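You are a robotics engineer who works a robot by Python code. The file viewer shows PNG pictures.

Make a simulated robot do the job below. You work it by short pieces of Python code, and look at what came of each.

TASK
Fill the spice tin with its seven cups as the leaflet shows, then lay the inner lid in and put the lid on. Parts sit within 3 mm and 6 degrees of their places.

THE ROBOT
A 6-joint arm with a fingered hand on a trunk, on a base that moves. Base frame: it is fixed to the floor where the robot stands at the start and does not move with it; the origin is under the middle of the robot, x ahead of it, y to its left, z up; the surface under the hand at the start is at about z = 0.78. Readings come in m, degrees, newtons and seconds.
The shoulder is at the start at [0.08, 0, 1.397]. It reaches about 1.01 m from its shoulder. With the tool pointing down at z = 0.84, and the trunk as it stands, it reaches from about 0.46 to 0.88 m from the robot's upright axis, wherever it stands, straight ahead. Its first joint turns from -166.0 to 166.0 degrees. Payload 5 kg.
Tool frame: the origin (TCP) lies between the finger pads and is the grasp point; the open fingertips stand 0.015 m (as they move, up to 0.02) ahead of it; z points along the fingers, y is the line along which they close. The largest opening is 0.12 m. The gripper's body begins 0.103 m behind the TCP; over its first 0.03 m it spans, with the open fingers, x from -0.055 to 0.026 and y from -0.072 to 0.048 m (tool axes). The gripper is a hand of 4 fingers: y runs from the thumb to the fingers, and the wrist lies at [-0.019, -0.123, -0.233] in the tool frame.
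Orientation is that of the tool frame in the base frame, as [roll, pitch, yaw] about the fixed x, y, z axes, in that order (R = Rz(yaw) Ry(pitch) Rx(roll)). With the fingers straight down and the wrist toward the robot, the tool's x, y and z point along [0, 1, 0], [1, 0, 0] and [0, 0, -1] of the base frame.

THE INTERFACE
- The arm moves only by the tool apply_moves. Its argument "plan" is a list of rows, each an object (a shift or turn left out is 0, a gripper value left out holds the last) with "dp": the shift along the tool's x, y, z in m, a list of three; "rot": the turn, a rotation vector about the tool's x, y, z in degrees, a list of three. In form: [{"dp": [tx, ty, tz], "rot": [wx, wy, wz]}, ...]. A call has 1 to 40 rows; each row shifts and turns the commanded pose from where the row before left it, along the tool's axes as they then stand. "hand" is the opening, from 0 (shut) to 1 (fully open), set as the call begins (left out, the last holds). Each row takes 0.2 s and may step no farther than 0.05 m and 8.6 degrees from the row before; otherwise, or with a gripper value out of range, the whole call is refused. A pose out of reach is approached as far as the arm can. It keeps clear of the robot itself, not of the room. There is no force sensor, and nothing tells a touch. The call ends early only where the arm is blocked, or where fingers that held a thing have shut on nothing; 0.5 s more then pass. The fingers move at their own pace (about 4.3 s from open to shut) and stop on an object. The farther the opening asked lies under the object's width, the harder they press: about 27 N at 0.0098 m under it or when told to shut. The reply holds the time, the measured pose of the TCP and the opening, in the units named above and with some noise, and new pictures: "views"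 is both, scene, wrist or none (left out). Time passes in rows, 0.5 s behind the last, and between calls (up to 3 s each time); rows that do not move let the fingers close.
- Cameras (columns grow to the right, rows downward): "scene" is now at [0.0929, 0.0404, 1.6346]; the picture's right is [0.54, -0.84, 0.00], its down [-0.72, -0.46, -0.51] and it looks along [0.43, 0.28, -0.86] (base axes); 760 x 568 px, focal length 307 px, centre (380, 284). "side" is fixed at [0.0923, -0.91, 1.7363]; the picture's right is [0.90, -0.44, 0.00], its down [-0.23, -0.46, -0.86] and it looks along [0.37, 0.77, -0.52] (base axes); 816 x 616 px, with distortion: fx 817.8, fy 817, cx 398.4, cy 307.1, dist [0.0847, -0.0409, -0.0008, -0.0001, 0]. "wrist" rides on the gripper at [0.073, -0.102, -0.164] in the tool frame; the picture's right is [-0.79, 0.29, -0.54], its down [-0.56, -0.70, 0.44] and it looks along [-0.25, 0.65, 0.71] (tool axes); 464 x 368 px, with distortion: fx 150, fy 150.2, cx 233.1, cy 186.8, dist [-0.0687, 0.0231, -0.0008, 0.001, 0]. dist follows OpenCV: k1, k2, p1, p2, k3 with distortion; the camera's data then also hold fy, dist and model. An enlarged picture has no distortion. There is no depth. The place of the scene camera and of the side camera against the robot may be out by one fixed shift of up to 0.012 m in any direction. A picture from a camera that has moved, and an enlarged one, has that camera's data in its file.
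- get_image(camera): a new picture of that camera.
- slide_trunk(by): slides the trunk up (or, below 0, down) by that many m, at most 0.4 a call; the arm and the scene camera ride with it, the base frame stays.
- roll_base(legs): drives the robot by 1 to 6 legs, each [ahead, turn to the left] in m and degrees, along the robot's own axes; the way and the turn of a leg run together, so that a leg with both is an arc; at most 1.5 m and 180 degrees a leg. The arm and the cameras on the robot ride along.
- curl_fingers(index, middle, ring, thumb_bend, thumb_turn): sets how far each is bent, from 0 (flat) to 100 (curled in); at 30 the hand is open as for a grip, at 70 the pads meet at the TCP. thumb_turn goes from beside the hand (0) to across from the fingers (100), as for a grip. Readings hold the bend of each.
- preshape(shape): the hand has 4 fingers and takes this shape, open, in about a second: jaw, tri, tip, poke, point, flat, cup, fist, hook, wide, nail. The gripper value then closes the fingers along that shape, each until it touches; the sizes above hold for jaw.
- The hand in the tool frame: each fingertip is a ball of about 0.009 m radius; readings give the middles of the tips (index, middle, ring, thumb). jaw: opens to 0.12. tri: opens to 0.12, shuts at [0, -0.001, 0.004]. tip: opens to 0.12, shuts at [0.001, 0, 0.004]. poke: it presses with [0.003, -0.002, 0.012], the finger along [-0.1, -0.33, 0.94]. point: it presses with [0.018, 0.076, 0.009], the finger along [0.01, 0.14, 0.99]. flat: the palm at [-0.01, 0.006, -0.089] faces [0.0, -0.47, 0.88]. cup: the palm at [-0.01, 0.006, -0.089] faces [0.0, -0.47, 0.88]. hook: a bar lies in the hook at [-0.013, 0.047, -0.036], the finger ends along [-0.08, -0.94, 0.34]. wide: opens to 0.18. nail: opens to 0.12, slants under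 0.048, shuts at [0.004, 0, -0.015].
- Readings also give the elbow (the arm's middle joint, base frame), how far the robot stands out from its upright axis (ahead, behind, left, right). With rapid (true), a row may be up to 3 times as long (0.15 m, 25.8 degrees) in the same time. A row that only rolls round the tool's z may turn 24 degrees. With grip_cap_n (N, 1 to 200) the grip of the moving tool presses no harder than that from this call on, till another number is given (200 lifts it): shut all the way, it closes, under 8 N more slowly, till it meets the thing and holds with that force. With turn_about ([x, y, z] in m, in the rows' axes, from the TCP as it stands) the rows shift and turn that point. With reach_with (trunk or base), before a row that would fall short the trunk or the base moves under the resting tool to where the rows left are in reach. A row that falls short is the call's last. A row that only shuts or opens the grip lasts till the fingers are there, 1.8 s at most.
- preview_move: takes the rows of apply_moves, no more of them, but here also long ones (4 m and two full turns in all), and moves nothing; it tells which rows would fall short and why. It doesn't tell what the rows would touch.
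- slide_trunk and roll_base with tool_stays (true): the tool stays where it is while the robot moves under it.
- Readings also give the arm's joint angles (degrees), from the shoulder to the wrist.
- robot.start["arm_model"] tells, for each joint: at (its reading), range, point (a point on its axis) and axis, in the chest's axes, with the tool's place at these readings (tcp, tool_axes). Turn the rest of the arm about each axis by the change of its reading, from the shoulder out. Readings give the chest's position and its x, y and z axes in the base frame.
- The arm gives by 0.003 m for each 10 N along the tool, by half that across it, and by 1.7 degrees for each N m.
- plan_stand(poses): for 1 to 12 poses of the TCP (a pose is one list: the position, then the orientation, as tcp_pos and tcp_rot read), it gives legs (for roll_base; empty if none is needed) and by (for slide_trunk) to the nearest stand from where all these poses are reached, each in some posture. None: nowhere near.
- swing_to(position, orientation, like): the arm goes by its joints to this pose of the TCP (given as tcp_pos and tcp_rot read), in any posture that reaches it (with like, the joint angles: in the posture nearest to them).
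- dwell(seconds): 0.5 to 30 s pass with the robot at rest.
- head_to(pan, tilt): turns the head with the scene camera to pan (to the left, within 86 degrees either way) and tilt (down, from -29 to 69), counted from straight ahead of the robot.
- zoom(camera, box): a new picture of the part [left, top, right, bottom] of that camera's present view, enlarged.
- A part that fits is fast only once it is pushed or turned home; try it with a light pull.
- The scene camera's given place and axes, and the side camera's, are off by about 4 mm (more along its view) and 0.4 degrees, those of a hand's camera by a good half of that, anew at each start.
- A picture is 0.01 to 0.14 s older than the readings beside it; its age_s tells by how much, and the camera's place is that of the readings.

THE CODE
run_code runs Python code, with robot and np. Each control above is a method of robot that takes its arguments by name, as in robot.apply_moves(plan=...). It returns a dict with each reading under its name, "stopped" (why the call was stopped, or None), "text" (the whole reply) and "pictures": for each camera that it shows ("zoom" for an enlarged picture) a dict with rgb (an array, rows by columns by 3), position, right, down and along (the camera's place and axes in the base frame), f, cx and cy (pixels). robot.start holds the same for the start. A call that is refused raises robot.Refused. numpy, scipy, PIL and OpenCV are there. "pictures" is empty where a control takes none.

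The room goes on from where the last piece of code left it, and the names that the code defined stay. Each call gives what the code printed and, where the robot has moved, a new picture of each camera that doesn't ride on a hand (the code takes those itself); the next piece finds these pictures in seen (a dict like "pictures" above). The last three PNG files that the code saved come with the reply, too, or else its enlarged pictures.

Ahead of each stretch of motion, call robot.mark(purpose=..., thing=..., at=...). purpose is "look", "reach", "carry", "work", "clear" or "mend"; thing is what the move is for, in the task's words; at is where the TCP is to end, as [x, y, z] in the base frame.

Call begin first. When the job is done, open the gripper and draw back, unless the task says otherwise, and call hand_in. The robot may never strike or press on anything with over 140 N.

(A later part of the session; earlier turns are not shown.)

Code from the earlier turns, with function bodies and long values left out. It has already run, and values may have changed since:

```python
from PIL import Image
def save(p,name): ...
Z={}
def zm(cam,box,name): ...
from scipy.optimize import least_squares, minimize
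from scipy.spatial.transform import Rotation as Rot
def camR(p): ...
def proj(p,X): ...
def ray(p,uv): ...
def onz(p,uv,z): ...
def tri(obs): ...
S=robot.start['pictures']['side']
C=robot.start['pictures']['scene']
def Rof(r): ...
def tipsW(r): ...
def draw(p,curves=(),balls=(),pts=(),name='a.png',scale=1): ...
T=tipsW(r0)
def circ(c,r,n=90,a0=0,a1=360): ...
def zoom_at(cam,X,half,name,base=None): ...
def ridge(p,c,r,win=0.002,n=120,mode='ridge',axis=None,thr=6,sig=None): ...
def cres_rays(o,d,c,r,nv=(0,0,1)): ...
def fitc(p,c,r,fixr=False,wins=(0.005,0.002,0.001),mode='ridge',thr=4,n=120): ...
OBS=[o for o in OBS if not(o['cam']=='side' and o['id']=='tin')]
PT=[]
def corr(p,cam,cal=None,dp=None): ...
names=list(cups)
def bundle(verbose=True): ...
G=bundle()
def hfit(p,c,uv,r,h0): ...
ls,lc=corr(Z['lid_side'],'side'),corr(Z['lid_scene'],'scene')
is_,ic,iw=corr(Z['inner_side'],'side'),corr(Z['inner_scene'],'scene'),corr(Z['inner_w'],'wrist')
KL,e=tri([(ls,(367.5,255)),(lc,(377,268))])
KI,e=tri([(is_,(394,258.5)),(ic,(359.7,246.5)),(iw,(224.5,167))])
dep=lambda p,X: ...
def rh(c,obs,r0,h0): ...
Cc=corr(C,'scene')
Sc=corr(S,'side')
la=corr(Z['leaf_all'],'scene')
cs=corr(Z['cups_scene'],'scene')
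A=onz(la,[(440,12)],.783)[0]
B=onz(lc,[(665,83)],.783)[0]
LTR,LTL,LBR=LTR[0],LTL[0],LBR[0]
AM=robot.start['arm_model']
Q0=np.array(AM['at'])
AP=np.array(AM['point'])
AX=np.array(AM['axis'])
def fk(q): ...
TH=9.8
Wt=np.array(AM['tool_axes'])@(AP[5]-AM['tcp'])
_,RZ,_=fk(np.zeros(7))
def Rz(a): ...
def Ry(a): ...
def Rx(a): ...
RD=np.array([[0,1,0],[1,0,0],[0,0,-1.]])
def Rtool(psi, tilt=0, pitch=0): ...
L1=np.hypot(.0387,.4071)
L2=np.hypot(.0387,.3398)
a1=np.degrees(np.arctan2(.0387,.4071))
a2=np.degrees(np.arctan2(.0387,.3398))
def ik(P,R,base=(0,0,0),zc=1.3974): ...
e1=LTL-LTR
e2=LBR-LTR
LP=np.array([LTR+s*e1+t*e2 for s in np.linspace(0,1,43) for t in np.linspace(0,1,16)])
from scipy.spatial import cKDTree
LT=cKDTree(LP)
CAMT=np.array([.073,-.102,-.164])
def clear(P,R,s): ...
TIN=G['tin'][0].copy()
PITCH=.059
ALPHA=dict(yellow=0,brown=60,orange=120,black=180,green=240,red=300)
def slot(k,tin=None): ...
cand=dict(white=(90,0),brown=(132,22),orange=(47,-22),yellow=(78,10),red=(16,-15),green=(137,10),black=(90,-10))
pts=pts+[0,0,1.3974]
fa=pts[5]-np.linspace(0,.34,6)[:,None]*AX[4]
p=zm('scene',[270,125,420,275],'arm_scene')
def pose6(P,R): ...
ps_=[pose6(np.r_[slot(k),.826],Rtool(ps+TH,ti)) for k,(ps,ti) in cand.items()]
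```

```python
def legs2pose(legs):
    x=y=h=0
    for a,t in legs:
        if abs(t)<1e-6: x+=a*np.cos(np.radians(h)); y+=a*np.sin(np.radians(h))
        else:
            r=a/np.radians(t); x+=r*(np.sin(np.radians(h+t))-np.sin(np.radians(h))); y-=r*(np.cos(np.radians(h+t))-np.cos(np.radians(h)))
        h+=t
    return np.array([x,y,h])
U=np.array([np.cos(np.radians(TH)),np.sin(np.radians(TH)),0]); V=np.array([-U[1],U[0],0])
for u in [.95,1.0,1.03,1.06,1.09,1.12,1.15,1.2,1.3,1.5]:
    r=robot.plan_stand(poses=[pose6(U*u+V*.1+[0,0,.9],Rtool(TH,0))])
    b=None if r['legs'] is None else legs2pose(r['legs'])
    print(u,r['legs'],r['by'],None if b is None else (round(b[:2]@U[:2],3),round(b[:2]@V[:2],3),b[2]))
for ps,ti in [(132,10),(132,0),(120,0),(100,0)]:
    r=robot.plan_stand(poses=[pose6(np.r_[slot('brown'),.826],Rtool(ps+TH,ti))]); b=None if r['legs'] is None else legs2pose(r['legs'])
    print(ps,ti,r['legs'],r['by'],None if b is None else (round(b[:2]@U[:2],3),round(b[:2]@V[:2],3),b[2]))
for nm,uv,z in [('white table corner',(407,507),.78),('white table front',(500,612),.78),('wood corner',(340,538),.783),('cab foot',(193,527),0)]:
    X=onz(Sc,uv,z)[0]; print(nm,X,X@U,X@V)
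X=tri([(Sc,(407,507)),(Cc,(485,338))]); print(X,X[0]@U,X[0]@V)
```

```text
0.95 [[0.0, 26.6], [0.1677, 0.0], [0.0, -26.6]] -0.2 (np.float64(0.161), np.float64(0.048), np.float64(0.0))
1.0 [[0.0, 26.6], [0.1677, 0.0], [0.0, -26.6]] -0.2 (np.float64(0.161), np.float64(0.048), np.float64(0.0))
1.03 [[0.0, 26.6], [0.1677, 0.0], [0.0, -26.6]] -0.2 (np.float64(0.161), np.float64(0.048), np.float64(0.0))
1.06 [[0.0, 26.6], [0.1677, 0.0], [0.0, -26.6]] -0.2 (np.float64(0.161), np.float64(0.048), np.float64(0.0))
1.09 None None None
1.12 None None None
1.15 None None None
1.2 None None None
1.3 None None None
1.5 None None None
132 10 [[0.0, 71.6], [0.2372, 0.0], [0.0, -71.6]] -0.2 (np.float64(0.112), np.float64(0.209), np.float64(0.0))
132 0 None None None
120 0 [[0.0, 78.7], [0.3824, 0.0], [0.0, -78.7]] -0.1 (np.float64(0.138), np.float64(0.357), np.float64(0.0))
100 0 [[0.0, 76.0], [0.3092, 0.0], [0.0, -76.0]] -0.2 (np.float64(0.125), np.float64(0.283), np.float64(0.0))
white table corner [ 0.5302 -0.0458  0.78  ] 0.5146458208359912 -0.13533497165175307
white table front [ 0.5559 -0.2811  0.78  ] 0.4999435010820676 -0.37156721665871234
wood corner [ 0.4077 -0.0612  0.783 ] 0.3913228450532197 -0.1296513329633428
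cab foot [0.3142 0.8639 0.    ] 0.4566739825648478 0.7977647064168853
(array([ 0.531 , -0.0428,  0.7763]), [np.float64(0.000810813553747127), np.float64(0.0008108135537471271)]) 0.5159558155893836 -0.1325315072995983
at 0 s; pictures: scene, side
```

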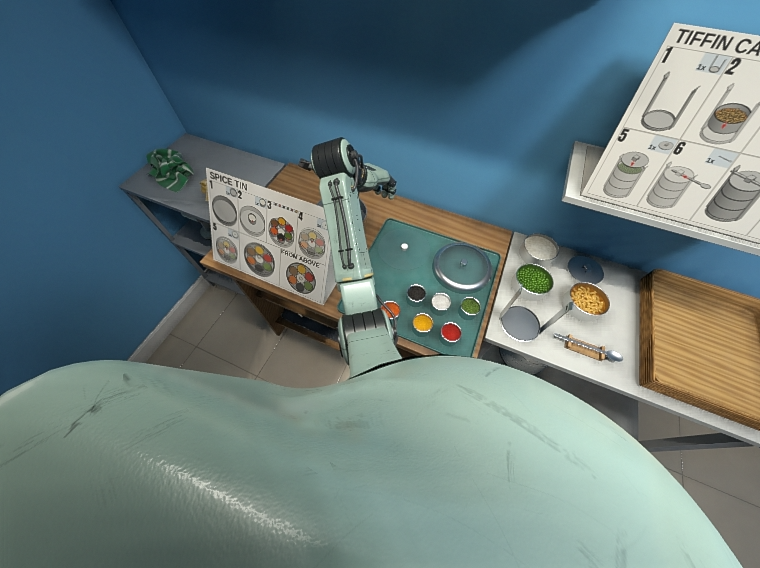

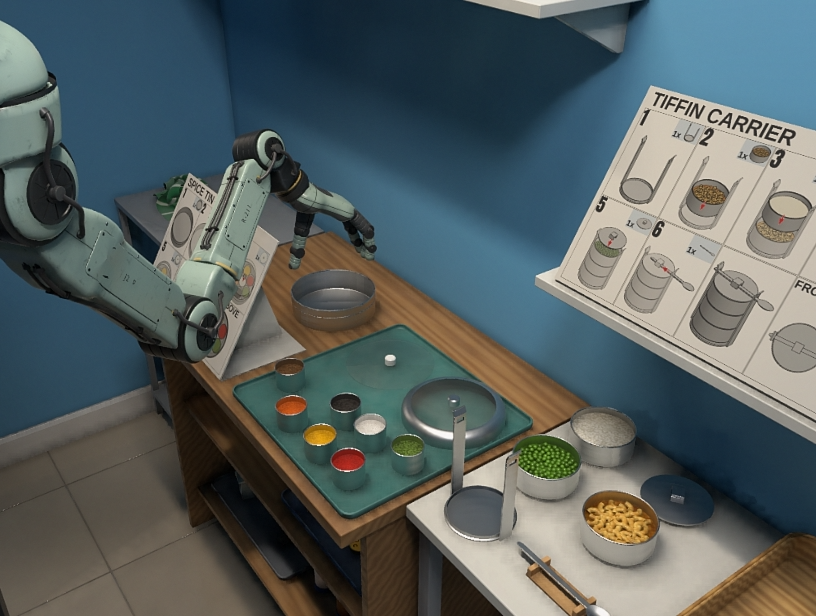

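```python
CUP={k:G[k][0].copy() for k in names}
order=['white','brown','orange','yellow','red','green','black']
def pickgap(k,psi,left,half=.047):
    y=Rz(psi)[:2,0]; return min([np.linalg.norm(CUP[k][:2]+s*h*y-CUP[j][:2])-.028-.01 for s in(1,-1) for h in (half,.037) for j in left if j!=k]+[.099])
for base,zc in [((.10,.06,30),1.32),((.09,.09,45),1.32)]:
    print('=====',base,zc)
    for i,k in enumerate(order):
        ps,ti=cand[k]; R=Rtool(ps+TH,ti); P=np.r_[slot(k),.822]-R@[0,0,.004]; s=ik(P,R,base,zc)
        print(k,'place',ps+TH,ti,None if s is None else (np.round(s['q']),round(s['D'],3),np.round(clear(P,R,s),3)))
        for psi in range(0,121,15):
            R=Rtool(psi,ti); P=np.r_[CUP[k][:2],.826]; s=ik(P,R,base,zc); s2=ik(P+[0,0,.07],R,base,zc)
            if s and s2: print('     ',psi,np.round(s['q']),np.round(s2['q'][[1,3,5]]),np.round(clear(P+[0,0,.05],R,s2),3),round(pickgap(k,psi,order[i:]),3))
```

```text
103.] [0.375 0.368] 0.099
      45 [ 54.  -2.   0. 124.  31. -97. -62.] [   3.  132. -108.] [0.382 0.405] 0.099
      60 [  56.    2.    0.  120.   38. -105.  -74.] [   7.  127. -115.] [0.391 0.441] 0.096
      75 [  57.    6.    0.  115.   42. -113.  -85.] [  11.  121. -121.] [0.4   0.475] 0.086
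      90 [  56.   10.    0.  109.   44. -120.  -96.] [  15.  116. -128.] [0.407 0.504] 0.079
      105 [  54.   14.    0.  104.   44. -128. -108.] [  18.  110. -135.] [0.41  0.527] 0.076
      120 [  52.   18.    0.   99.   42. -134. -120.] [  22.  105. -142.] [0.409 0.544] 0.078
black place 99.8 -10 (array([ -5.,  38.,   0.,  64.,  37., -92., -57.]), np.float64(0.677), array([0.095, 0.085]))
      0 [ 22. -17.   0. 136.   3. -81.  12.] [-10. 145. -96.] [0.337 0.218] 0.099
      15 [ 30. -14.   0. 134.  17. -85.  -8.] [ -8. 142. -99.] [0.36  0.246] 0.099
      30 [ 35. -10.   0. 131.  27. -92. -23.] [  -4.  139. -105.] [0.365 0.273] 0.099
      45 [  37.   -5.    0.  126.   35. -100.  -36.] [   0.  134. -111.] [0.359 0.299] 0.099
      60 [  38.   -0.    0.  121.   40. -108.  -47.] [   5.  128. -118.] [0.356 0.321] 0.099
      75 [  37.    4.    0.  115.   43. -116.  -57.] [   9.  122. -124.] [0.352 0.339] 0.099
      90 [  34.    9.    0.  110.   44. -123.  -68.] [  13.  117. -130.] [0.346 0.353] 0.099
      105 [  32.   12.    0.  105.   44. -129.  -78.] [  17.  112. -137.] [0.337 0.361] 0.099
      120 [  28.   16.    0.  100.   41. -135.  -90.] [  20.  107. -143.] [0.325 0.364] 0.099
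===== (0.09, 0.09, 45) 1.32
white place 99.8 0 (array([ 16.,  40.,   0.,  61.,  35., -87., -68.]), np.float64(0.685), array([0.086, 0.115]))
      0 [ 56. -10.   0. 132.   6. -85.  -9.] [ -4. 140. -99.] [0.339 0.256] 0.005
      15 [ 61.  -8.   0. 130.  18. -89. -26.] [  -2.  138. -102.] [0.34  0.287] 0.011
      30 [ 65.  -4.   0. 127.  28. -96. -41.] [   2.  134. -107.] [0.341 0.319] 0.015
      45 [  67.   -0.    0.  122.   35. -103.  -54.] [   5.  129. -113.] [0.345 0.35 ] 0.012
      60 [  68.    4.    0.  117.   40. -110.  -65.] [   9.  124. -120.] [0.35 0.38] 0.013
      75 [  67.    8.    0.  112.   42. -118.  -76.] [  13.  118. -126.] [0.353 0.406] 0.002
      90 [  66.   12.    0.  107.   43. -125.  -87.] [  17.  113. -132.] [0.353 0.427] -0.006
      105 [  63.   16.    0.  102.   42. -131.  -99.] [  20.  108. -139.] [0.35  0.442] -0.008
      120 [  60.   18.    0.   97.   38. -137. -111.] [  22.  104. -145.] [0.343 0.452] -0.002
brown place 141.8 22 (array([  14.,   52.,    0.,   36.,   42.,  -85., -121.]), np.float64(0.734), array([0.071, 0.199]))
      0 [  -7.   -3.    0.  123.  -43. -105.   28.] [   3.  130. -114.] [0.173 0.087] 0.077
      15 [ -6.  -7.   0. 128. -37. -96.  16.] [  -2.  136. -107.] [0.193 0.116] 0.066
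      30 [ -1. -12.   0. 132. -27. -87.   2.] [ -6. 140. -99.] [0.212 0.14 ] 0.054
      45 [  5. -15.   0. 134. -14. -79. -15.] [ -9. 143. -93.] [0.227 0.162] 0.044
      60 [ 14. -16.   0. 135.   2. -77. -36.] [-10. 144. -92.] [0.241 0.184] 0.038
      75 [ 22. -15.   0. 134.  17. -81. -57.] [ -9. 143. -94.] [0.25  0.205] 0.037
      90 [ 29. -12.   0. 132.  30. -89. -74.] [  -6.  140. -101.] [0.256 0.224] 0.04
      105 [ 34.  -8.   0. 128.  39. -99. -87.] [  -2.  136. -109.] [0.257 0.24 ] 0.048
      120 [  36.   -3.    0.  123.   45. -108.  -99.] [   3.  130. -117.] [0.255 0.252] 0.059
orange place 56.8 -22 (array([ 13.,  32.,   0.,  72.,  33., -76., -17.]), np.float64(0.652), array([0.07 , 0.082]))
      0 [ 54. -29.   0. 141.  24. -76.   0.] [-24. 151. -90.] [0.372 0.254] 0.018
      15 [ 60. -23.   0. 137.  34. -88. -16.] [ -17.  146. -101.] [0.372 0.275] 0.027
      30 [ 62. -16.   0. 133.  41. -99. -27.] [ -11.  141. -110.] [0.356 0.293] 0.039
      45 [  61.  -10.    0.  127.   45. -109.  -35.] [  -5.  136. -118.] [0.344 0.307] 0.044
      60 [  59.   -4.    0.  122.   48. -117.  -44.] [   1.  130. -125.] [0.334 0.317] 0.032
      75 [  55.    1.    0.  116.   49. -124.  -52.] [   6.  124. -132.] [0.324 0.322] 0.022
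      90 [  51.    5.    0.  111.   48. -131.  -61.] [   9.  119. -138.] [0.313 0.322] 0.016
      105 [  47.    9.    0.  107.   46. -137.  -70.] [  13.  114. -144.] [0.297 0.317] 0.015
      120 [  42.   11.    0.  103.   42. -143.  -81.] [  15.  111. -150.] [0.273 0.307] 0.02
yellow place 87.8 10 (array([ 15.,  39.,   0.,  62.,  27., -74., -62.]), np.float64(0.68), array([0.079, 0.133]))
      0 [ 44. -25.   0. 143.  -9. -81.  -4.] [-18. 152. -96.] [0.35 0.24] 0.03
      15 [ 55. -25.   0. 143.   7. -80. -27.] [-18. 152. -96.] [0.376 0.275] 0.02
      30 [ 63. -22.   0. 141.  21. -86. -47.] [ -15.  150. -101.] [0.37 0.31] 0.013
      45 [ 69. -18.   0. 139.  31. -96. -63.] [ -12.  147. -109.] [0.359 0.344] 0.012
      60 [  72.  -14.    0.  135.   38. -105.  -75.] [  -7.  143. -117.] [0.352 0.375] 0.017
      75 [  73.   -9.    0.  131.   43. -114.  -85.] [  -3.  138. -124.] [0.35  0.403] 0.008
      90 [  72.   -4.    0.  126.   46. -123.  -95.] [   2.  134. -131.] [0.349 0.425] -0.001
      105 [  69.   -0.    0.  122.   47. -130. -104.] [   5.  129. -138.] [0.349 0.442] -0.003
      120 [  66.    3.    0.  118.   46. -137. -115.] [   9.  125. -145.] [0.346 0.451] 0.001
red place 25.8 -15 (array([ 17.,  25.,   0.,  85.,  11., -72.,   8.]), np.float64(0.604), array([0.095, 0.106]))
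      0 [ 87. -12.   0. 131.  34. -96. -26.] [  -6.  140. -108.] [0.356 0.38 ] 0.02
      15 [  88.   -7.    0.  126.   40. -105.  -37.] [  -1.  134. -115.] [0.364 0.407] 0.025
      30 [  87.   -1.    0.  121.   44. -113.  -47.] [   4.  128. -122.] [0.373 0.432] 0.034
      45 [  85.    3.    0.  116.   46. -120.  -56.] [   8.  123. -128.] [0.381 0.455] 0.045
      60 [  82.    8.    0.  110.   46. -127.  -66.] [  12.  117. -135.] [0.386 0.474] 0.058
      75 [  78.   11.    0.  106.   45. -133.  -76.] [  15.  113. -141.] [0.385 0.488] 0.067
      90 [  74.   14.    0.  102.   41. -139.  -88.] [  18.  109. -147.] [0.38  0.496] 0.069
      105 [  70.   16.    0.   99.   35. -145. -101.] [  20.  106. -153.] [0.371 0.499] 0.059
      120 [  65.   17.    0.   97.   26. -149. -117.] [  21.  104. -158.] [0.358 0.495] 0.047
green place 146.8 10 (array([  19.,   43.,    0.,   55.,   38., -107., -115.]), np.float64(0.699), array([0.109, 0.19 ]))
      0 [ 61.  -4.   0. 127.   2. -84. -19.] [  2. 134. -97.] [0.336 0.302] 0.099
      15 [ 67.  -3.   0. 125.  15. -86. -37.] [  3. 132. -99.] [0.343 0.333] 0.099
      30 [ 71.  -0.   0. 122.  25. -92. -52.] [   5.  129. -103.] [0.352 0.368] 0.099
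      45 [ 74.   3.   0. 118.  33. -99. -66.] [   8.  125. -109.] [0.362 0.405] 0.099
      60 [  76.    7.    0.  113.   39. -106.  -78.] [  12.  120. -115.] [0.373 0.441] 0.096
      75 [  76.   11.    0.  107.   42. -114.  -90.] [  16.  114. -122.] [0.382 0.475] 0.086
      90 [  75.   16.    0.  102.   44. -121. -101.] [  20.  108. -129.] [0.389 0.504] 0.079
      105 [  73.   19.    0.   96.   43. -128. -113.] [  23.  102. -135.] [0.392 0.527] 0.076
      120 [  71.   23.    0.   90.   39. -134. -127.] [  27.   97. -142.] [0.391 0.544] 0.078
black place 99.8 -10 (array([ 15.,  37.,   0.,  65.,  38., -95., -61.]), np.float64(0.672), array([0.083, 0.085]))
      0 [ 49. -14.   0. 134.  10. -83.   2.] [ -7. 142. -97.] [0.336 0.218] 0.099
      15 [ 54. -10.   0. 131.  22. -89. -15.] [  -4.  139. -102.] [0.339 0.246] 0.099
      30 [ 58.  -6.   0. 127.  31. -96. -29.] [   0.  134. -107.] [0.334 0.273] 0.099
      45 [  59.   -1.    0.  122.   37. -104.  -41.] [   4.  129. -114.] [0.332 0.299] 0.099
      60 [  59.    4.    0.  116.   41. -111.  -52.] [   9.  123. -120.] [0.33  0.321] 0.099
      75 [  58.    8.    0.  110.   44. -119.  -63.] [  13.  117. -126.] [0.327 0.339] 0.099
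      90 [  55.   12.    0.  105.   44. -125.  -73.] [  17.  112. -133.] [0.322 0.353] 0.099
      105 [  52.   16.    0.  100.   42. -132.  -84.] [  20.  107. -139.] [0.313 0.361] 0.099
      120 [  49.   19.    0.   96.   39. -137.  -97.] [  23.  102. -145.] [0.301 0.364] 0.099
at 0 s; pictures: none, as the robot has not moved
```

```python
CMD=np.array([0.5887,0.4050,1.0127,0,0,0.])  # x y z psi tilt pitch
BASE=(0,0,0); ZC=1.3974; LOG=[]
def dense(wps,blend=0.03):
    W=np.array(wps,float); sc_=np.array([1,1,1,.005,.005,.005]); out=[W[0]]
    for i in range(1,len(W)-1):
        a,b,c=W[i-1],W[i],W[i+1]; la_=np.linalg.norm((b-a)*sc_); lc_=np.linalg.norm((c-b)*sc_)
        bl=blend[i-1] if hasattr(blend,'__len__') else blend
        p0=b+(a-b)*min(bl/la_,.5); p1=b+(c-b)*min(bl/lc_,.5)
        out+=list(np.linspace(out[-1],p0,60)[1:])
        out+=[(1-t)**2*p0+2*t*(1-t)*b+t*t*p1 for t in np.linspace(0,1,30)[1:]]
    out+=list(np.linspace(out[-1],W[-1],60)[1:]); return np.array(out)
def timed(D,v=.04,acc=.012,v0=.004,v1=.002):
    d=np.diff(D,axis=0); ds=np.maximum(np.linalg.norm(d[:,:3],axis=1),np.linalg.norm(d[:,3:],axis=1)*.0052)+1e-9; s=np.r_[0,np.cumsum(ds)]; L=s[-1]
    g=np.linspace(0,L,2000); vel=np.minimum(v,np.minimum(np.sqrt(v0**2+2*acc*g),np.sqrt(v1**2+2*acc*.7*(L-g))))
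    t=np.r_[0,np.cumsum(np.diff(g)/((vel[1:]+vel[:-1])/2))]; n=max(1,int(np.ceil(t[-1])))
    si=np.interp(np.linspace(0,t[-1],n+1),t,g)
    return np.array([np.interp(si,s,D[:,j]) for j in range(6)]).T
def torows(Ps):
    rows=[]
    for a,b in zip(Ps[:-1],Ps[1:]):
        Ra,Rb=Rtool(*a[3:]),Rtool(*b[3:])
        rows.append(dict(dp=[float(x) for x in Ra.T@(b[:3]-a[:3])],rot=[float(x) for x in Rot.from_matrix(Ra.T@Rb).as_rotvec(degrees=True)]))
    return rows
def check(Ps):
    qs=[];cl=[];Ds=[]
    for p in Ps:
        R=Rtool(*p[3:]); s=ik(p[:3],R,BASE,ZC)
        if s is None: print('  unreachable',p); return False
        qs.append(s['q']); Ds.append(s['D'])
        hand=p[:3]+np.array([[0,0,.02],[0,-.045,0],[0,.045,0],[0,-.05,-.07],[-.015,-.06,-.15],[-.02,-.09,-.19],[-.04,.03,-.07],[.01,.05,-.06]])@R.T
        cl.append(list(clear(p[:3],R,s))+[LT.query(hand)[0].min()])
    qs=np.array(qs); cl=np.array(cl).min(0)
    print('  rows',len(Ps)-1,'q4max %.0f q6min %.0f Dmax %.3f'%(qs[:,3].max(),qs[:,5].min(),max(Ds)),'leaflet clearance forearm,cam,hand',cl)
    return qs[:,3].max()<146.5 and qs[:,5].min()>-114 and cl[0]>.055 and cl[1]>.05 and cl[2]>.05
def plan(wps,blend=.03,**k):
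    wps=[np.r_[w,np.zeros(6-len(w))] for w in wps]
    return timed(dense([CMD]+wps,blend),**k)
def show(r):
    print('t',r['t'],'stopped',r['stopped'],'tcp',r['tcp_pos'],'err mm',np.round((np.array(r['tcp_pos'])-CMD[:3])*1000,1),'rot err',np.round(Rot.from_matrix(Rof(r)@Rtool(*CMD[3:]).T).as_rotvec(degrees=True),2),'w',r['grip_width'])
    print('   tips',r['fingertips'],'q',r['joint angles'],'chest',r['chest position'])
def go(wps,blend=.03,v=.04,acc=.012,pad=0,force=False,**kw):
    global CMD,LAST
    Ps=plan(wps,blend,v=v,acc=acc)
    if not check(Ps) and not force: raise RuntimeError('check failed')
    r=robot.apply_moves(plan=torows(Ps)+[dict(dp=[0,0,0])]*pad,views='wrist',**kw)
    CMD=Ps[-1].copy(); LAST=r; LOG.append((CMD.copy(),r)); show(r)
    if r['stopped']: print(r['text']); raise RuntimeError('stopped')
    return r
def mark(purpose,thing,at): robot.mark(purpose=purpose,thing=thing,at=[round(float(x),4) for x in at[:3]])
tgt=np.r_[CUP['white'][:2],0.90,30,0,0]
Ps=plan([tgt]); print(check(Ps)); print(robot.preview_move(plan=torows(Ps))['text'])
Ps=plan([[.58,.27,1.0,10],tgt],blend=.08); print(check(Ps))
```

```text
rows 12 q4max 119 q6min -98 Dmax 0.566 leaflet clearance forearm,cam,hand [0.2014 0.1188 0.0628]
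True
every row is in reach
fingertips at the last pose, as now bent (base frame): [[0.594, 0.156, 0.896], [0.606, 0.138, 0.895], [0.617, 0.119, 0.9], [0.479, 0.081, 0.898]]
  rows 12 q4max 120 q6min -98 Dmax 0.566 leaflet clearance forearm,cam,hand [0.2014 0.1303 0.0628]
True
at 0 s; pictures: scene, side
```

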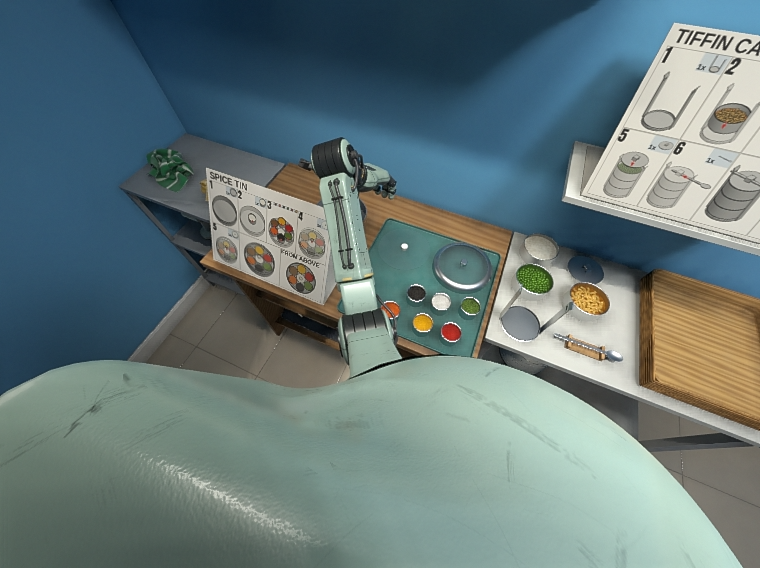

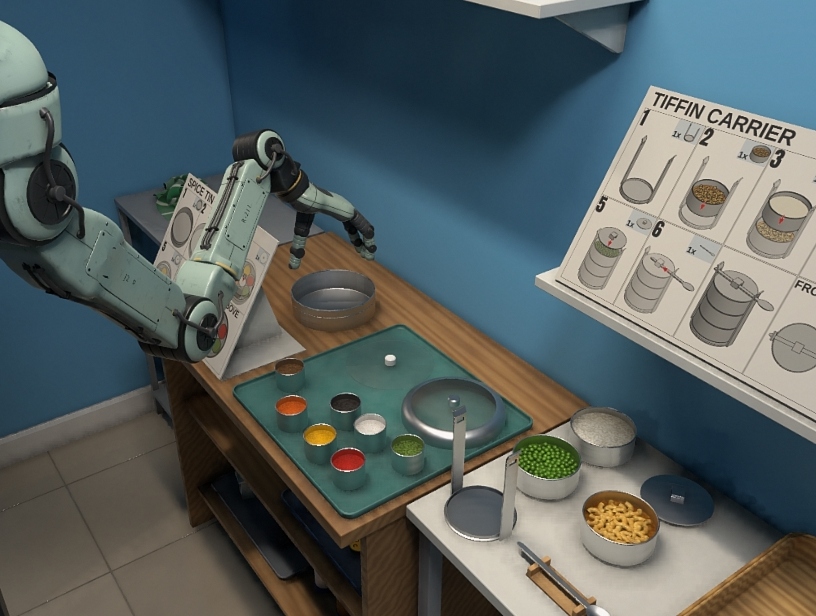

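```python
tgt=np.r_[CUP['white'][:2],0.885,30,0,0]
mark('reach','white cup',tgt)
r=robot.preshape(shape='tip'); print(r['text'])
r=go([[.575,.28,0.995,12],tgt],blend=.1,hand=0.6)
p=r['pictures']['wrist']; Z['w1']=p; Image.fromarray(p['rgb']).resize((928,736),Image.LANCZOS).save('a.png'); print(r['text'])
T1=tipsW(r)
p=zoom_at('side',tgt[:3]+[0,0,.01],60,'hand_side1',S); draw(corr(p,'side'),balls=[(t,.009) for t in T1],name='hand_side1.png')
p=zoom_at('wrist',tgt[:3],60,'hand_w1'); draw(corr(p,'wrist'),balls=[(t,.009) for t in T1],curves=[circ(CUP[k],.0278) for k in CUP],name='hand_w1.png',scale=2)
```

```text
t: 0.9
tcp_pos: [0.5886, 0.4041, 1.0129]
tcp_rot: [180.0, 0.0, 89.9]
grip_width: 0.1158
shape: tip
bend: [32.0, 90.0, 94.0, 30.0, 97.0]
fingertips: [[0.0002, 0.064, 0.0045], [-0.012, -0.0036, -0.0497], [-0.0335, -0.0079, -0.0624], [0.0, -0.0698, 0.002]]
joint angles: [-45.0, 32.2, 0.0, 94.4, -25.5, -97.8, 34.9]
elbow: [0.2619, 0.1794, 1.0748]
trunk travel left (down, up): [-0.676, 0.164]
robot x, y, heading: [-0.0044, -0.0002, 0.1]
stands out: [0.665, 0.296, 0.496, 0.338]
chest position: [-0.0002, -0.0001, 1.3974]
chest axes: [[1.0, 0.0, 0.0], [0.0, 1.0, -0.0001], [0.0, 0.0001, 1.0]]
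head pan, tilt: [32.6, 59.0]
  rows 12 q4max 119 q6min -98 Dmax 0.566 leaflet clearance forearm,cam,hand [0.2014 0.1294 0.0628]
t 3.8 stopped None tcp [0.5393, 0.1151, 0.8843] err mm [ 0.4 -0.1 -0.7] rot err [-0.09 -0.05  0.2 ] w 0.0724
   tips [[-0.0003, 0.0453, 0.0058], [-0.0116, -0.0039, -0.0548], [-0.0328, -0.0081, -0.065], [0.0001, -0.0456, 0.0041]] q [-5.8, 1.1, 0.0, 117.2, 14.4, -83.9, -21.4] chest [-0.0001, -0.0003, 1.3974]
t: 3.8
tcp_pos: [0.5393, 0.1151, 0.8843]
tcp_rot: [-180.0, 0.1, 120.2]
grip_width: 0.0724
shape: tip
bend: [45.0, 93.0, 95.0, 46.0, 100.0]
fingertips: [[-0.0003, 0.0453, 0.0058], [-0.0116, -0.0039, -0.0548], [-0.0328, -0.0081, -0.065], [0.0001, -0.0456, 0.0041]]
joint angles: [-5.8, 1.1, 0.0, 117.2, 14.4, -83.9, -21.4]
elbow: [0.1238, 0.0064, 0.9901]
joints allow a turn about the tool's z of: [100.0, -70.0]
trunk travel left (down, up): [-0.676, 0.164]
robot x, y, heading: [-0.0044, -0.0002, 0.1]
stands out: [0.603, 0.296, 0.338, 0.338]
chest position: [-0.0001, -0.0003, 1.3974]
chest axes: [[1.0, 0.0, -0.0001], [0.0, 1.0, 0.0], [0.0001, 0.0, 1.0]]
head pan, tilt: [32.6, 59.0]
at 4 s; pictures: scene, side, a.png, hand_side1.png, hand_w1.png
```

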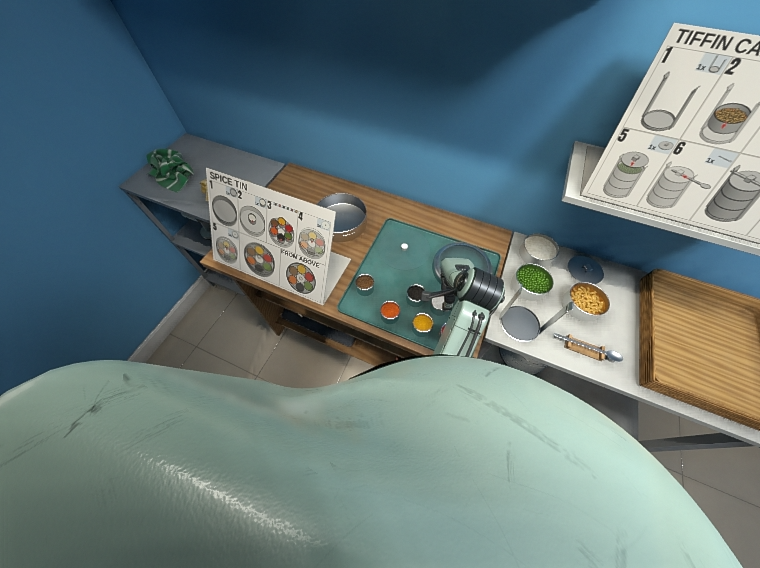

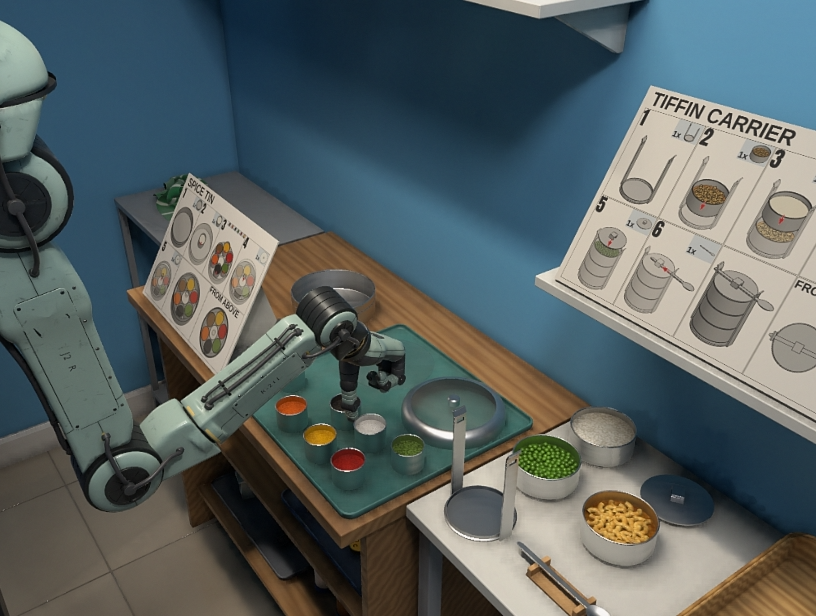

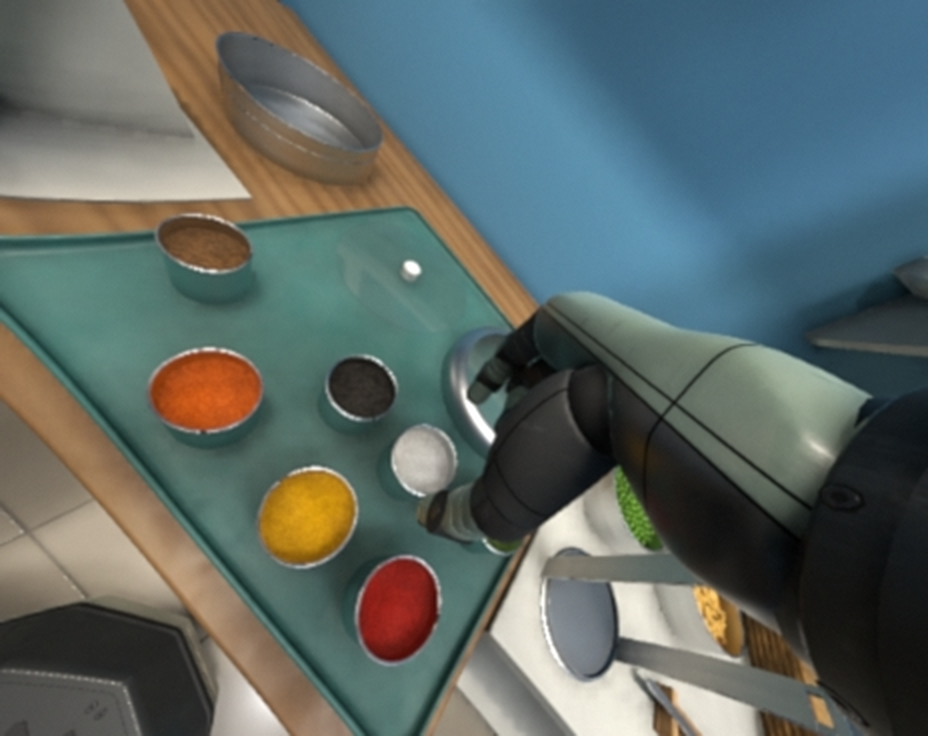

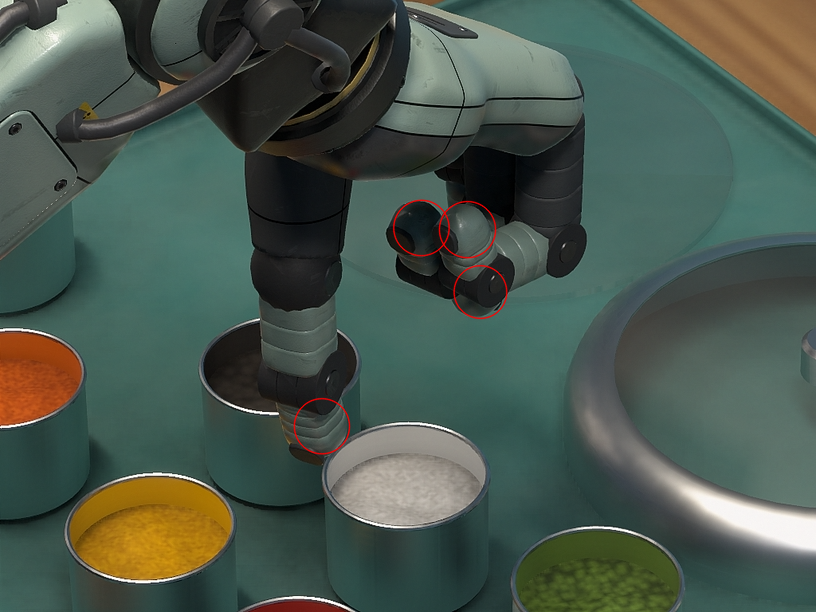

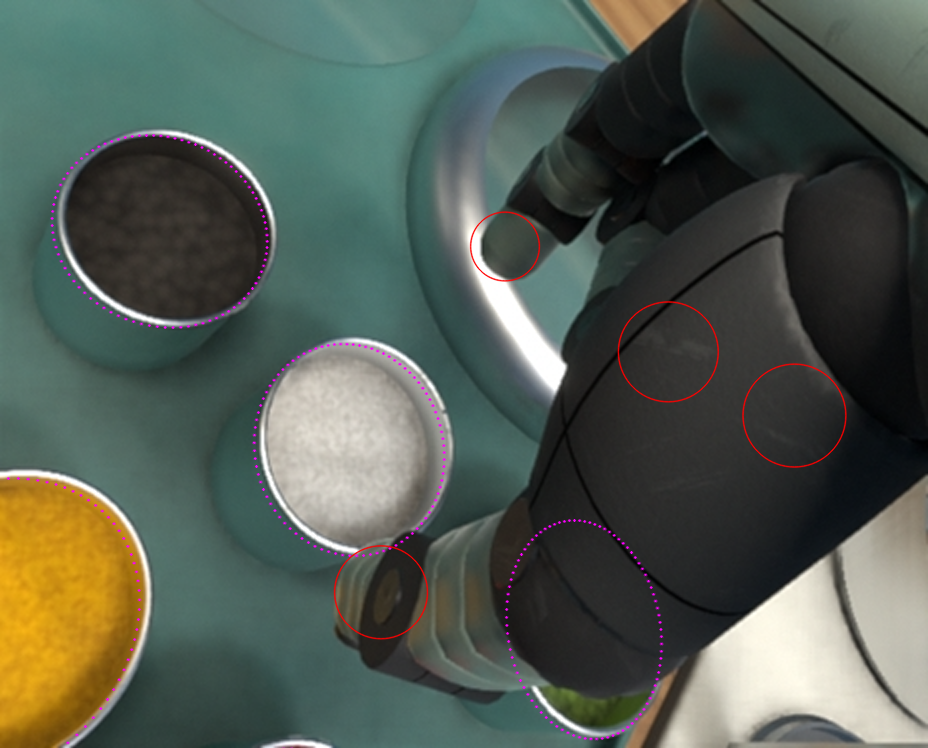

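```python
PT=[o for o in PT if not np.allclose(o['X'],T[3])]
PT.append(dict(cam='wrist',p=Z['hand_w1'],X=T1[0],uv=np.array((514,246))/2-.25,pose=1,s=.001))
def addobs(cam,k,pose,base,half,wins=(.004,.0015,.001)):
    c0,r0=G[k]; p=zoom_at(cam,c0,half,'tmp',base); o=fitc(corr(p,cam),c0,r0,wins=wins)
    if o is None: print(k,'none'); return
    print(cam,k,(o[0]-c0)*1000,round(o[1],4),len(o[2]),round(o[3],5)); OBS.append(dict(cam=cam,p=p,id=k,uv=o[2],pose=pose)); return p,o
for k in ['white','black','yellow','red','orange','brown']: addobs('wrist',k,1,Z['w1'],36)
p,o=addobs('wrist','tin',1,Z['w1'],45); draw(p,pts=o[2],name='a.png',scale=2)
p,o=addobs('scene','tin',1,C,47); draw(p,pts=o[2],name='b.png')
G=bundle()
p=zm('wrist',[0,250,150,368],'base_w')
```

```text
wrist white [ 2.5862 -0.2087  0.    ] 0.0279 88 0.00015
wrist black [ 2.3839 -0.0582  0.    ] 0.0279 120 0.00018
wrist yellow [ 1.9975 -0.2179  0.    ] 0.028 120 0.00016
wrist red [ 2.0152 -0.415   0.    ] 0.028 120 0.00019
wrist orange [1.8945 0.1712 0.    ] 0.028 119 0.00015
wrist brown [2.0931 0.0732 0.    ] 0.0279 119 0.00014
wrist tin [2.3843 0.1754 0.    ] 0.0924 56 0.00027
scene tin [ 0.3703 -0.4421  0.    ] 0.0919 79 0.00028
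side [-0.1464  3.2255  3.7739] [0.2724 0.1568 0.0819] +- [3.3903 1.9951 4.8258]
scene [2.9216 2.3294 5.4744] [-0.2732 -0.3018 -0.3214] +- [2.2301 2.1493 2.9743]
wrist [ 1.3884 -2.7541  4.5727] [ 0.0618 -0.1522 -0.0913] +- [0.8011 0.7812 1.34  ]
black (array([0.5259, 0.1906, 0.8293]), np.float64(0.027798734232843385))
white (array([0.5404, 0.1155, 0.8293]), np.float64(0.027798734232843385))
green (array([0.574 , 0.0367, 0.8293]), np.float64(0.027798734232843385))
yellow (array([0.4523, 0.1277, 0.8293]), np.float64(0.027798734232843385))
red (array([0.4703, 0.0481, 0.8293]), np.float64(0.027798734232843385))
orange (array([0.436 , 0.2263, 0.8293]), np.float64(0.027798734232843385))
brown (array([0.4739, 0.3417, 0.8293]), np.float64(0.027798734232843385))
tin (array([0.6592, 0.5737, 0.8349]), np.float64(0.09203931192853518))
sd [1.0077 0.0854 1.1916 1.1429 1.0536 0.3157 0.9947 0.8094 1.0276 0.8941]
dp {0: (array([ 0.2151, -0.1084,  0.3947]), array([-0.0291, -0.0816,  0.0305])), 1: (array([-0.2222,  0.1204, -0.3263]), array([0.0108, 0.044 , 0.0017]))}
rms [0.22 0.66 0.28 0.2  0.22 0.2  0.25 0.26 0.33 0.35 0.26 0.22 0.22 0.56 0.31 0.29 0.23 0.39 0.92 0.22 0.3  0.29 0.33 0.29 0.23 0.49 0.47 0.59 0.34 0.3  0.31
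 0.54 0.11 0.4  0.67 1.01]
at 4 s; pictures: tmp.png, b.png, base_w.png
```

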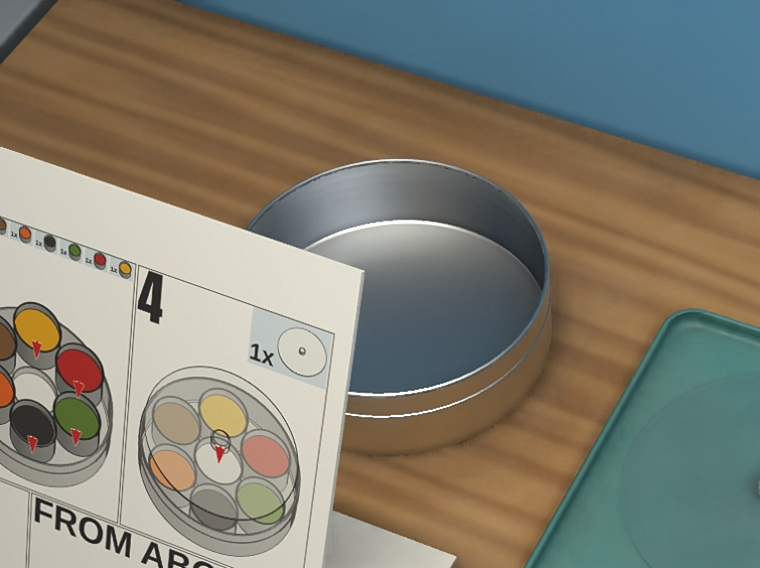

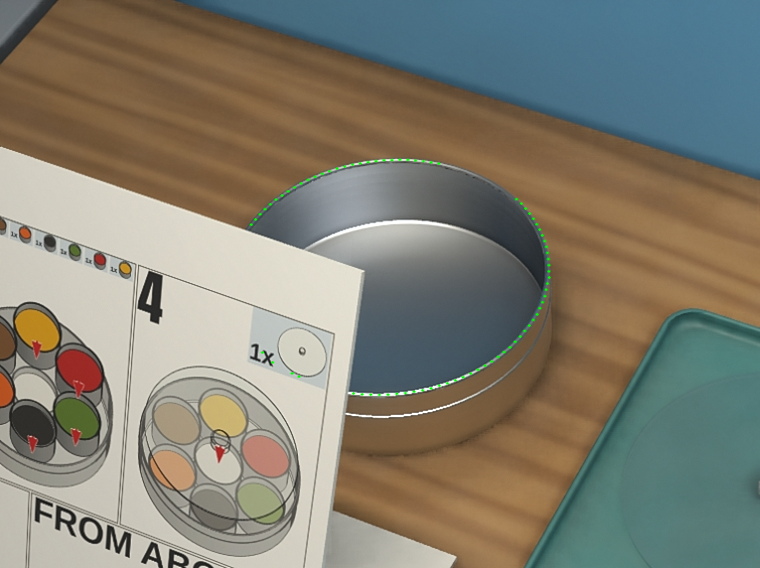

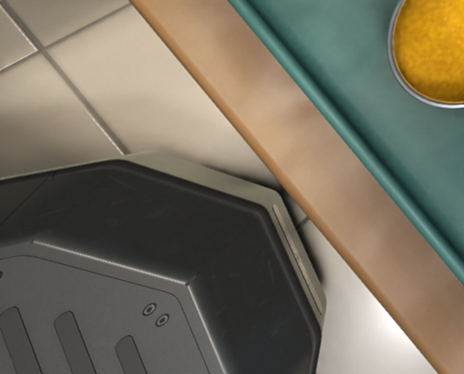

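```python
bw=corr(Z['base_w'],'wrist')
for z in (.03,.06,.1,.15,.2,.25):
    X=onz(bw,[(0,179),(150,151),(280,191),(327,305),(318,370)],z); print(z,np.round(X[:,:2],3).tolist(),np.round(np.hypot(X[:,0],X[:,1]),3))
print(onz(bw,[(132,0),(420,372)],.783)@U)
p=zm('side',[110,280,560,616],'cab_side'); p=zm('scene',[190,250,420,400],'cab_scene')
```

```text
0.03 [[0.098, 0.271], [0.199, 0.213], [0.283, 0.074], [0.278, -0.088], [0.249, -0.143]] [0.288 0.292 0.292 0.292 0.288]
0.06 [[0.108, 0.267], [0.205, 0.211], [0.287, 0.076], [0.283, -0.082], [0.254, -0.135]] [0.288 0.294 0.297 0.294 0.288]
0.1 [[0.12, 0.261], [0.214, 0.208], [0.292, 0.078], [0.288, -0.073], [0.261, -0.124]] [0.288 0.298 0.302 0.297 0.289]
0.15 [[0.136, 0.254], [0.225, 0.203], [0.299, 0.081], [0.295, -0.062], [0.269, -0.111]] [0.288 0.303 0.31  0.301 0.291]
0.2 [[0.152, 0.247], [0.236, 0.199], [0.306, 0.083], [0.302, -0.052], [0.278, -0.098]] [0.29  0.308 0.317 0.306 0.294]
0.25 [[0.168, 0.24], [0.246, 0.195], [0.312, 0.086], [0.309, -0.041], [0.286, -0.084]] [0.293 0.314 0.324 0.312 0.298]
[0.4001 0.3952]
at 4 s; pictures: cab_side.png, cab_scene.png
```

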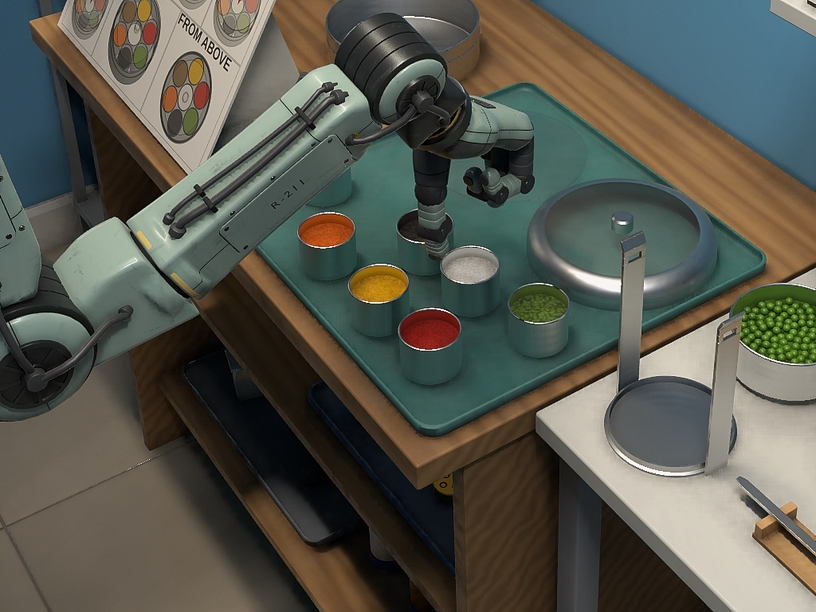

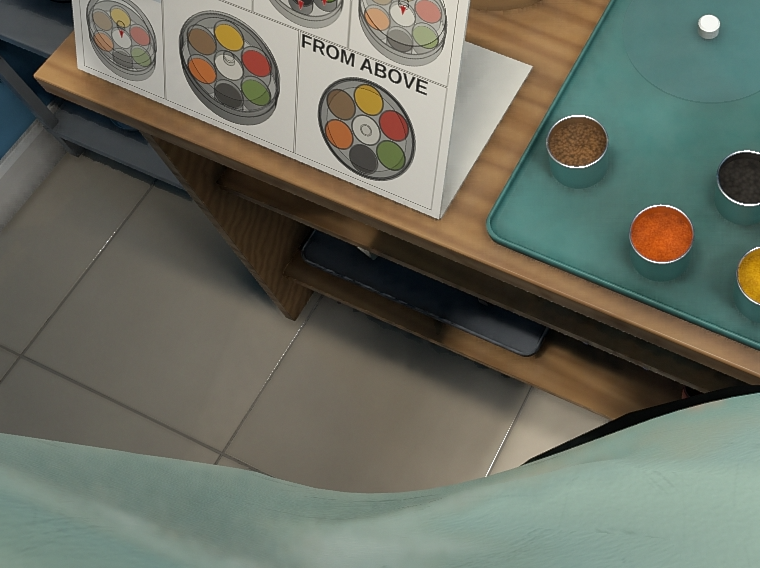

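```python
TIN=G['tin'][0].copy(); CUP={k:G[k][0].copy() for k in names}
X=tri([(corr(Z['cab_side'],'side'),(147,447)),(corr(Z['cab_scene'],'scene'),(293,321))]); print('cab foot',X,X[0]@U)
X=tri([(corr(Z['cab_side'],'side'),(160,381)),(corr(Z['cab_scene'],'scene'),(283,272))]); print('shelf',X,X[0]@U)
for h,d,zc in [(40,.135,1.35),(40,.14,1.397),(45,.15,1.397),(50,.16,1.397),(45,.15,1.36)]:
    base=(d*np.cos(np.radians(h)),d*np.sin(np.radians(h)),h); print(h,d,zc,'u',round(base[0]*U[0]+base[1]*U[1],3))
    for k,(ps,ti) in cand.items():
        R=Rtool(ps+TH,ti); P=np.r_[slot(k),.822]-R@[0,0,.005]; s=ik(P,R,base,zc); R2=Rtool(60 if k=='brown' else 30,ti); s2=ik(np.r_[CUP[k][:2],.885],R2,base,zc)
        print('  ',k,None if s is None else (np.round(s['q']),float(round(s['D'],3)),np.round(clear(P,R,s),3)),np.round(s2['q']))
```

```text
cab foot (array([0.308 , 0.85  , 0.0181]), [np.float64(0.0015704774240445515), np.float64(0.0015704774240445597)]) 0.4482089183878938
shelf (array([0.3467, 0.8666, 0.1255]), [np.float64(0.0009467851442095662), np.float64(0.0009467851442095369)]) 0.4891562860859704
40 0.135 1.35 u 0.117
   white (array([  9.,  38.,   0.,  60.,  34., -84., -69.]), 0.686, array([0.089, 0.116])) [  60.   -5.    0.  132.   28. -100.  -38.]
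   brown (array([   8.,   50.,    0.,   35.,   42.,  -82., -122.]), 0.736, array([0.079, 0.199])) [  5. -16.   0. 140.  -1. -82. -33.]
   orange (array([  6.,  30.,   0.,  70.,  32., -72., -18.]), 0.656, array([0.071, 0.082])) [  57.  -17.    0.  139.   41. -103.  -23.]
   yellow (array([  8.,  37.,   0.,  61.,  27., -71., -62.]), 0.682, array([0.082, 0.133])) [ 57. -23.   0. 147.  20. -91. -44.]
   red (array([ 10.,  22.,   0.,  84.,  10., -68.,   9.]), 0.609, array([0.096, 0.107])) [  83.   -2.    0.  127.   46. -117.  -43.]
   green (array([  12.,   41.,    0.,   55.,   38., -104., -116.]), 0.7, array([0.113, 0.19 ])) [ 66.  -1.   0. 128.  25. -97. -50.]
   black (array([  9.,  35.,   0.,  64.,  38., -92., -61.]), 0.674, array([0.085, 0.086])) [  52.   -6.    0.  133.   31. -100.  -26.]
40 0.14 1.397 u 0.121
   white (array([  9.,  37.,   0.,  53.,  35., -78., -73.]), 0.703, array([0.089, 0.116])) [ 61.  -9.   0. 127.  28. -93. -43.]
   brown None [  5. -20.   0. 134.  -1. -73. -33.]
   orange (array([  6.,  29.,   0.,  64.,  34., -66., -22.]), 0.676, array([0.067, 0.082])) [ 58. -20.   0. 132.  41. -96. -30.]
   yellow (array([  8.,  36.,   0.,  55.,  28., -64., -66.]), 0.699, array([0.082, 0.133])) [ 59. -27.   0. 141.  21. -82. -49.]
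   red (array([ 10.,  21.,   0.,  78.,  11., -61.,   7.]), 0.629, array([0.094, 0.107])) [  84.   -5.    0.  122.   43. -112.  -50.]
   green (array([  13.,   41.,    0.,   47.,   37.,  -98., -121.]), 0.717, array([0.115, 0.19 ])) [ 67.  -4.   0. 123.  25. -89. -54.]
   black (array([  9.,  34.,   0.,  58.,  38., -86., -66.]), 0.692, array([0.083, 0.086])) [ 53. -10.   0. 127.  31. -93. -31.]
45 0.15 1.397 u 0.123
   white (array([ 16.,  36.,   0.,  55.,  35., -80., -74.]), 0.698, array([0.082, 0.116])) [ 69.  -7.   0. 125.  29. -94. -45.]
   brown (array([  15.,   51.,    0.,   25.,   44.,  -76., -130.]), 0.746, array([0.091, 0.199])) [ 16. -21.   0. 135.   3. -72. -38.]
   orange (array([ 14.,  28.,   0.,  66.,  35., -68., -24.]), 0.67, array([0.063, 0.082])) [ 67. -18.   0. 131.  42. -99. -33.]
   yellow (array([ 15.,  35.,   0.,  57.,  29., -66., -67.]), 0.694, array([0.075, 0.133])) [ 69. -25.   0. 139.  24. -85. -53.]
   red (array([ 17.,  20.,   0.,  80.,  12., -62.,   5.]), 0.625, array([0.091, 0.107])) [  90.   -2.    0.  119.   43. -113.  -52.]
   green (array([  20.,   40.,    0.,   49.,   37., -100., -122.]), 0.713, array([0.108, 0.19 ])) [ 75.  -2.   0. 121.  27. -90. -56.]
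   black (array([ 16.,  33.,   0.,  60.,  38., -88., -67.]), 0.687, array([0.077, 0.086])) [ 62.  -8.   0. 126.  32. -95. -34.]
50 0.16 1.397 u 0.122
   white (array([ 23.,  36.,   0.,  56.,  36., -81., -76.]), 0.696, array([0.076, 0.116])) [ 77.  -4.   0. 123.  30. -96. -47.]
   brown (array([  22.,   49.,    0.,   28.,   43.,  -79., -130.]), 0.744, array([0.081, 0.199])) [ 27. -21.   0. 135.   7. -73. -44.]
   orange (array([ 21.,  27.,   0.,  67.,  35., -70., -26.]), 0.667, array([0.058, 0.082])) [  76.  -16.    0.  129.   43. -102.  -35.]
   yellow (array([ 23.,  35.,   0.,  58.,  29., -67., -69.]), 0.692, array([0.069, 0.133])) [ 79. -22.   0. 138.  26. -87. -57.]
   red (array([ 25.,  20.,   0.,  80.,  14., -63.,   2.]), 0.623, array([0.087, 0.107])) [  97.    0.    0.  116.   44. -113.  -53.]
   green (array([  27.,   39.,    0.,   49.,   36., -101., -124.]), 0.712, array([0.1 , 0.19])) [ 82.   0.   0. 118.  28. -91. -58.]
   black (array([ 23.,  32.,   0.,  61.,  38., -90., -69.]), 0.685, array([0.071, 0.086])) [ 70.  -6.   0. 124.  34. -97. -36.]
45 0.15 1.36 u 0.123
   white (array([ 16.,  36.,   0.,  62.,  35., -85., -70.]), 0.681, array([0.082, 0.116])) [  69.   -4.    0.  130.   30. -100.  -42.]
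   brown (array([  15.,   47.,    0.,   39.,   42.,  -84., -123.]), 0.73, array([0.071, 0.199])) [ 16. -18.   0. 140.   3. -80. -37.]
   orange (array([ 14.,  28.,   0.,  72.,  33., -73., -20.]), 0.651, array([0.066, 0.082])) [  67.  -16.    0.  136.   43. -105.  -28.]
   yellow (array([ 15.,  35.,   0.,  63.,  28., -72., -64.]), 0.677, array([0.076, 0.133])) [ 69. -22.   0. 145.  24. -92. -50.]
   red (array([ 17.,  21.,   0.,  85.,  12., -68.,   6.]), 0.605, array([0.092, 0.107])) [  90.   -0.    0.  123.   46. -117.  -46.]
   green (array([  20.,   39.,    0.,   56.,   37., -105., -118.]), 0.696, array([0.106, 0.19 ])) [ 75.   0.   0. 125.  27. -96. -53.]
   black (array([ 16.,  33.,   0.,  66.,  38., -93., -63.]), 0.669, array([0.079, 0.086])) [  62.   -6.    0.  130.   33. -101.  -30.]
at 4 s; pictures: none, as the robot has not moved
```

```python
mark('reach','white cup',CMD)
r=robot.roll_base(legs=[[0,40],[0.138,0]],tool_stays=True); print(r['text'])
if not r['stopped']:
    r=robot.slide_trunk(by=-0.035,tool_stays=True); print(r['text'])
LAST=r
p=robot.get_image(camera='wrist')['pictures']['wrist']; Z['w2']=p; draw(corr(p,'wrist'),curves=[circ(CUP[k],.0278,30) for k in CUP],name='a.png',scale=2)
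print(p['position'],Z['w1']['position'])
print({k:v for k,v in robot.get_image(camera='side')['pictures']['side'].items() if k!='rgb'})
```

```text
t: 12.9
tcp_pos: [0.5393, 0.1169, 0.8842]
tcp_rot: [180.0, -0.1, 120.4]
grip_width: 0.0724
shape: tip
bend: [45.0, 93.0, 95.0, 46.0, 100.0]
fingertips: [[-0.0003, 0.0453, 0.0058], [-0.0116, -0.0039, -0.0548], [-0.0328, -0.0081, -0.065], [0.0001, -0.0456, 0.0041]]
joint angles: [60.3, -8.6, 0.0, 127.2, 27.9, -92.9, -42.9]
elbow: [0.1441, 0.1463, 0.9892]
trunk travel left (down, up): [-0.676, 0.164]
robot x, y, heading: [0.1065, 0.0878, 40.0]
stands out: [0.419, 0.296, 0.338, 0.338]
chest position: [0.1056, 0.0876, 1.3967]
chest axes: [[0.7677, 0.6409, 0.0005], [-0.6409, 0.7677, 0.0], [-0.0004, -0.0003, 1.0]]
head pan, tilt: [32.6, 59.0]
t: 14.0
tcp_pos: [0.5395, 0.1169, 0.8845]
tcp_rot: [180.0, -0.1, 120.4]
grip_width: 0.0724
shape: tip
bend: [45.0, 93.0, 95.0, 46.0, 100.0]
fingertips: [[-0.0003, 0.0453, 0.0058], [-0.0116, -0.0039, -0.0548], [-0.0328, -0.0081, -0.065], [0.0001, -0.0456, 0.0041]]
joint angles: [60.2, -6.2, 0.0, 131.6, 28.2, -98.8, -39.7]
elbow: [0.1641, 0.1438, 0.9534]
trunk travel left (down, up): [-0.641, 0.199]
robot x, y, heading: [0.1064, 0.0877, 40.0]
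stands out: [0.419, 0.296, 0.338, 0.338]
chest position: [0.1066, 0.0873, 1.3624]
chest axes: [[0.7677, 0.6409, 0.0], [-0.6409, 0.7677, 0.0001], [0.0001, -0.0001, 1.0]]
head pan, tilt: [32.6, 59.0]
[0.4144 0.1281 1.0501] [0.4142 0.1265 1.049 ]
{'position': array([ 0.0923, -0.91  ,  1.7363]), 'right': array([ 0.8991, -0.4378,  0.    ]), 'down': array([-0.2261, -0.4643, -0.8563]), 'along': array([ 0.3749,  0.7699, -0.5164]), 'f': 817.8, 'cx': 398.4, 'cy': 307.1, 'fy': 817.0, 'dist': array([ 0.0847, -0.0409, -0.0008, -0.0001,  0.    ]), 'model': 'radial', 'age_s': 0.082}
at 14 s; pictures: scene, side, a.png
```

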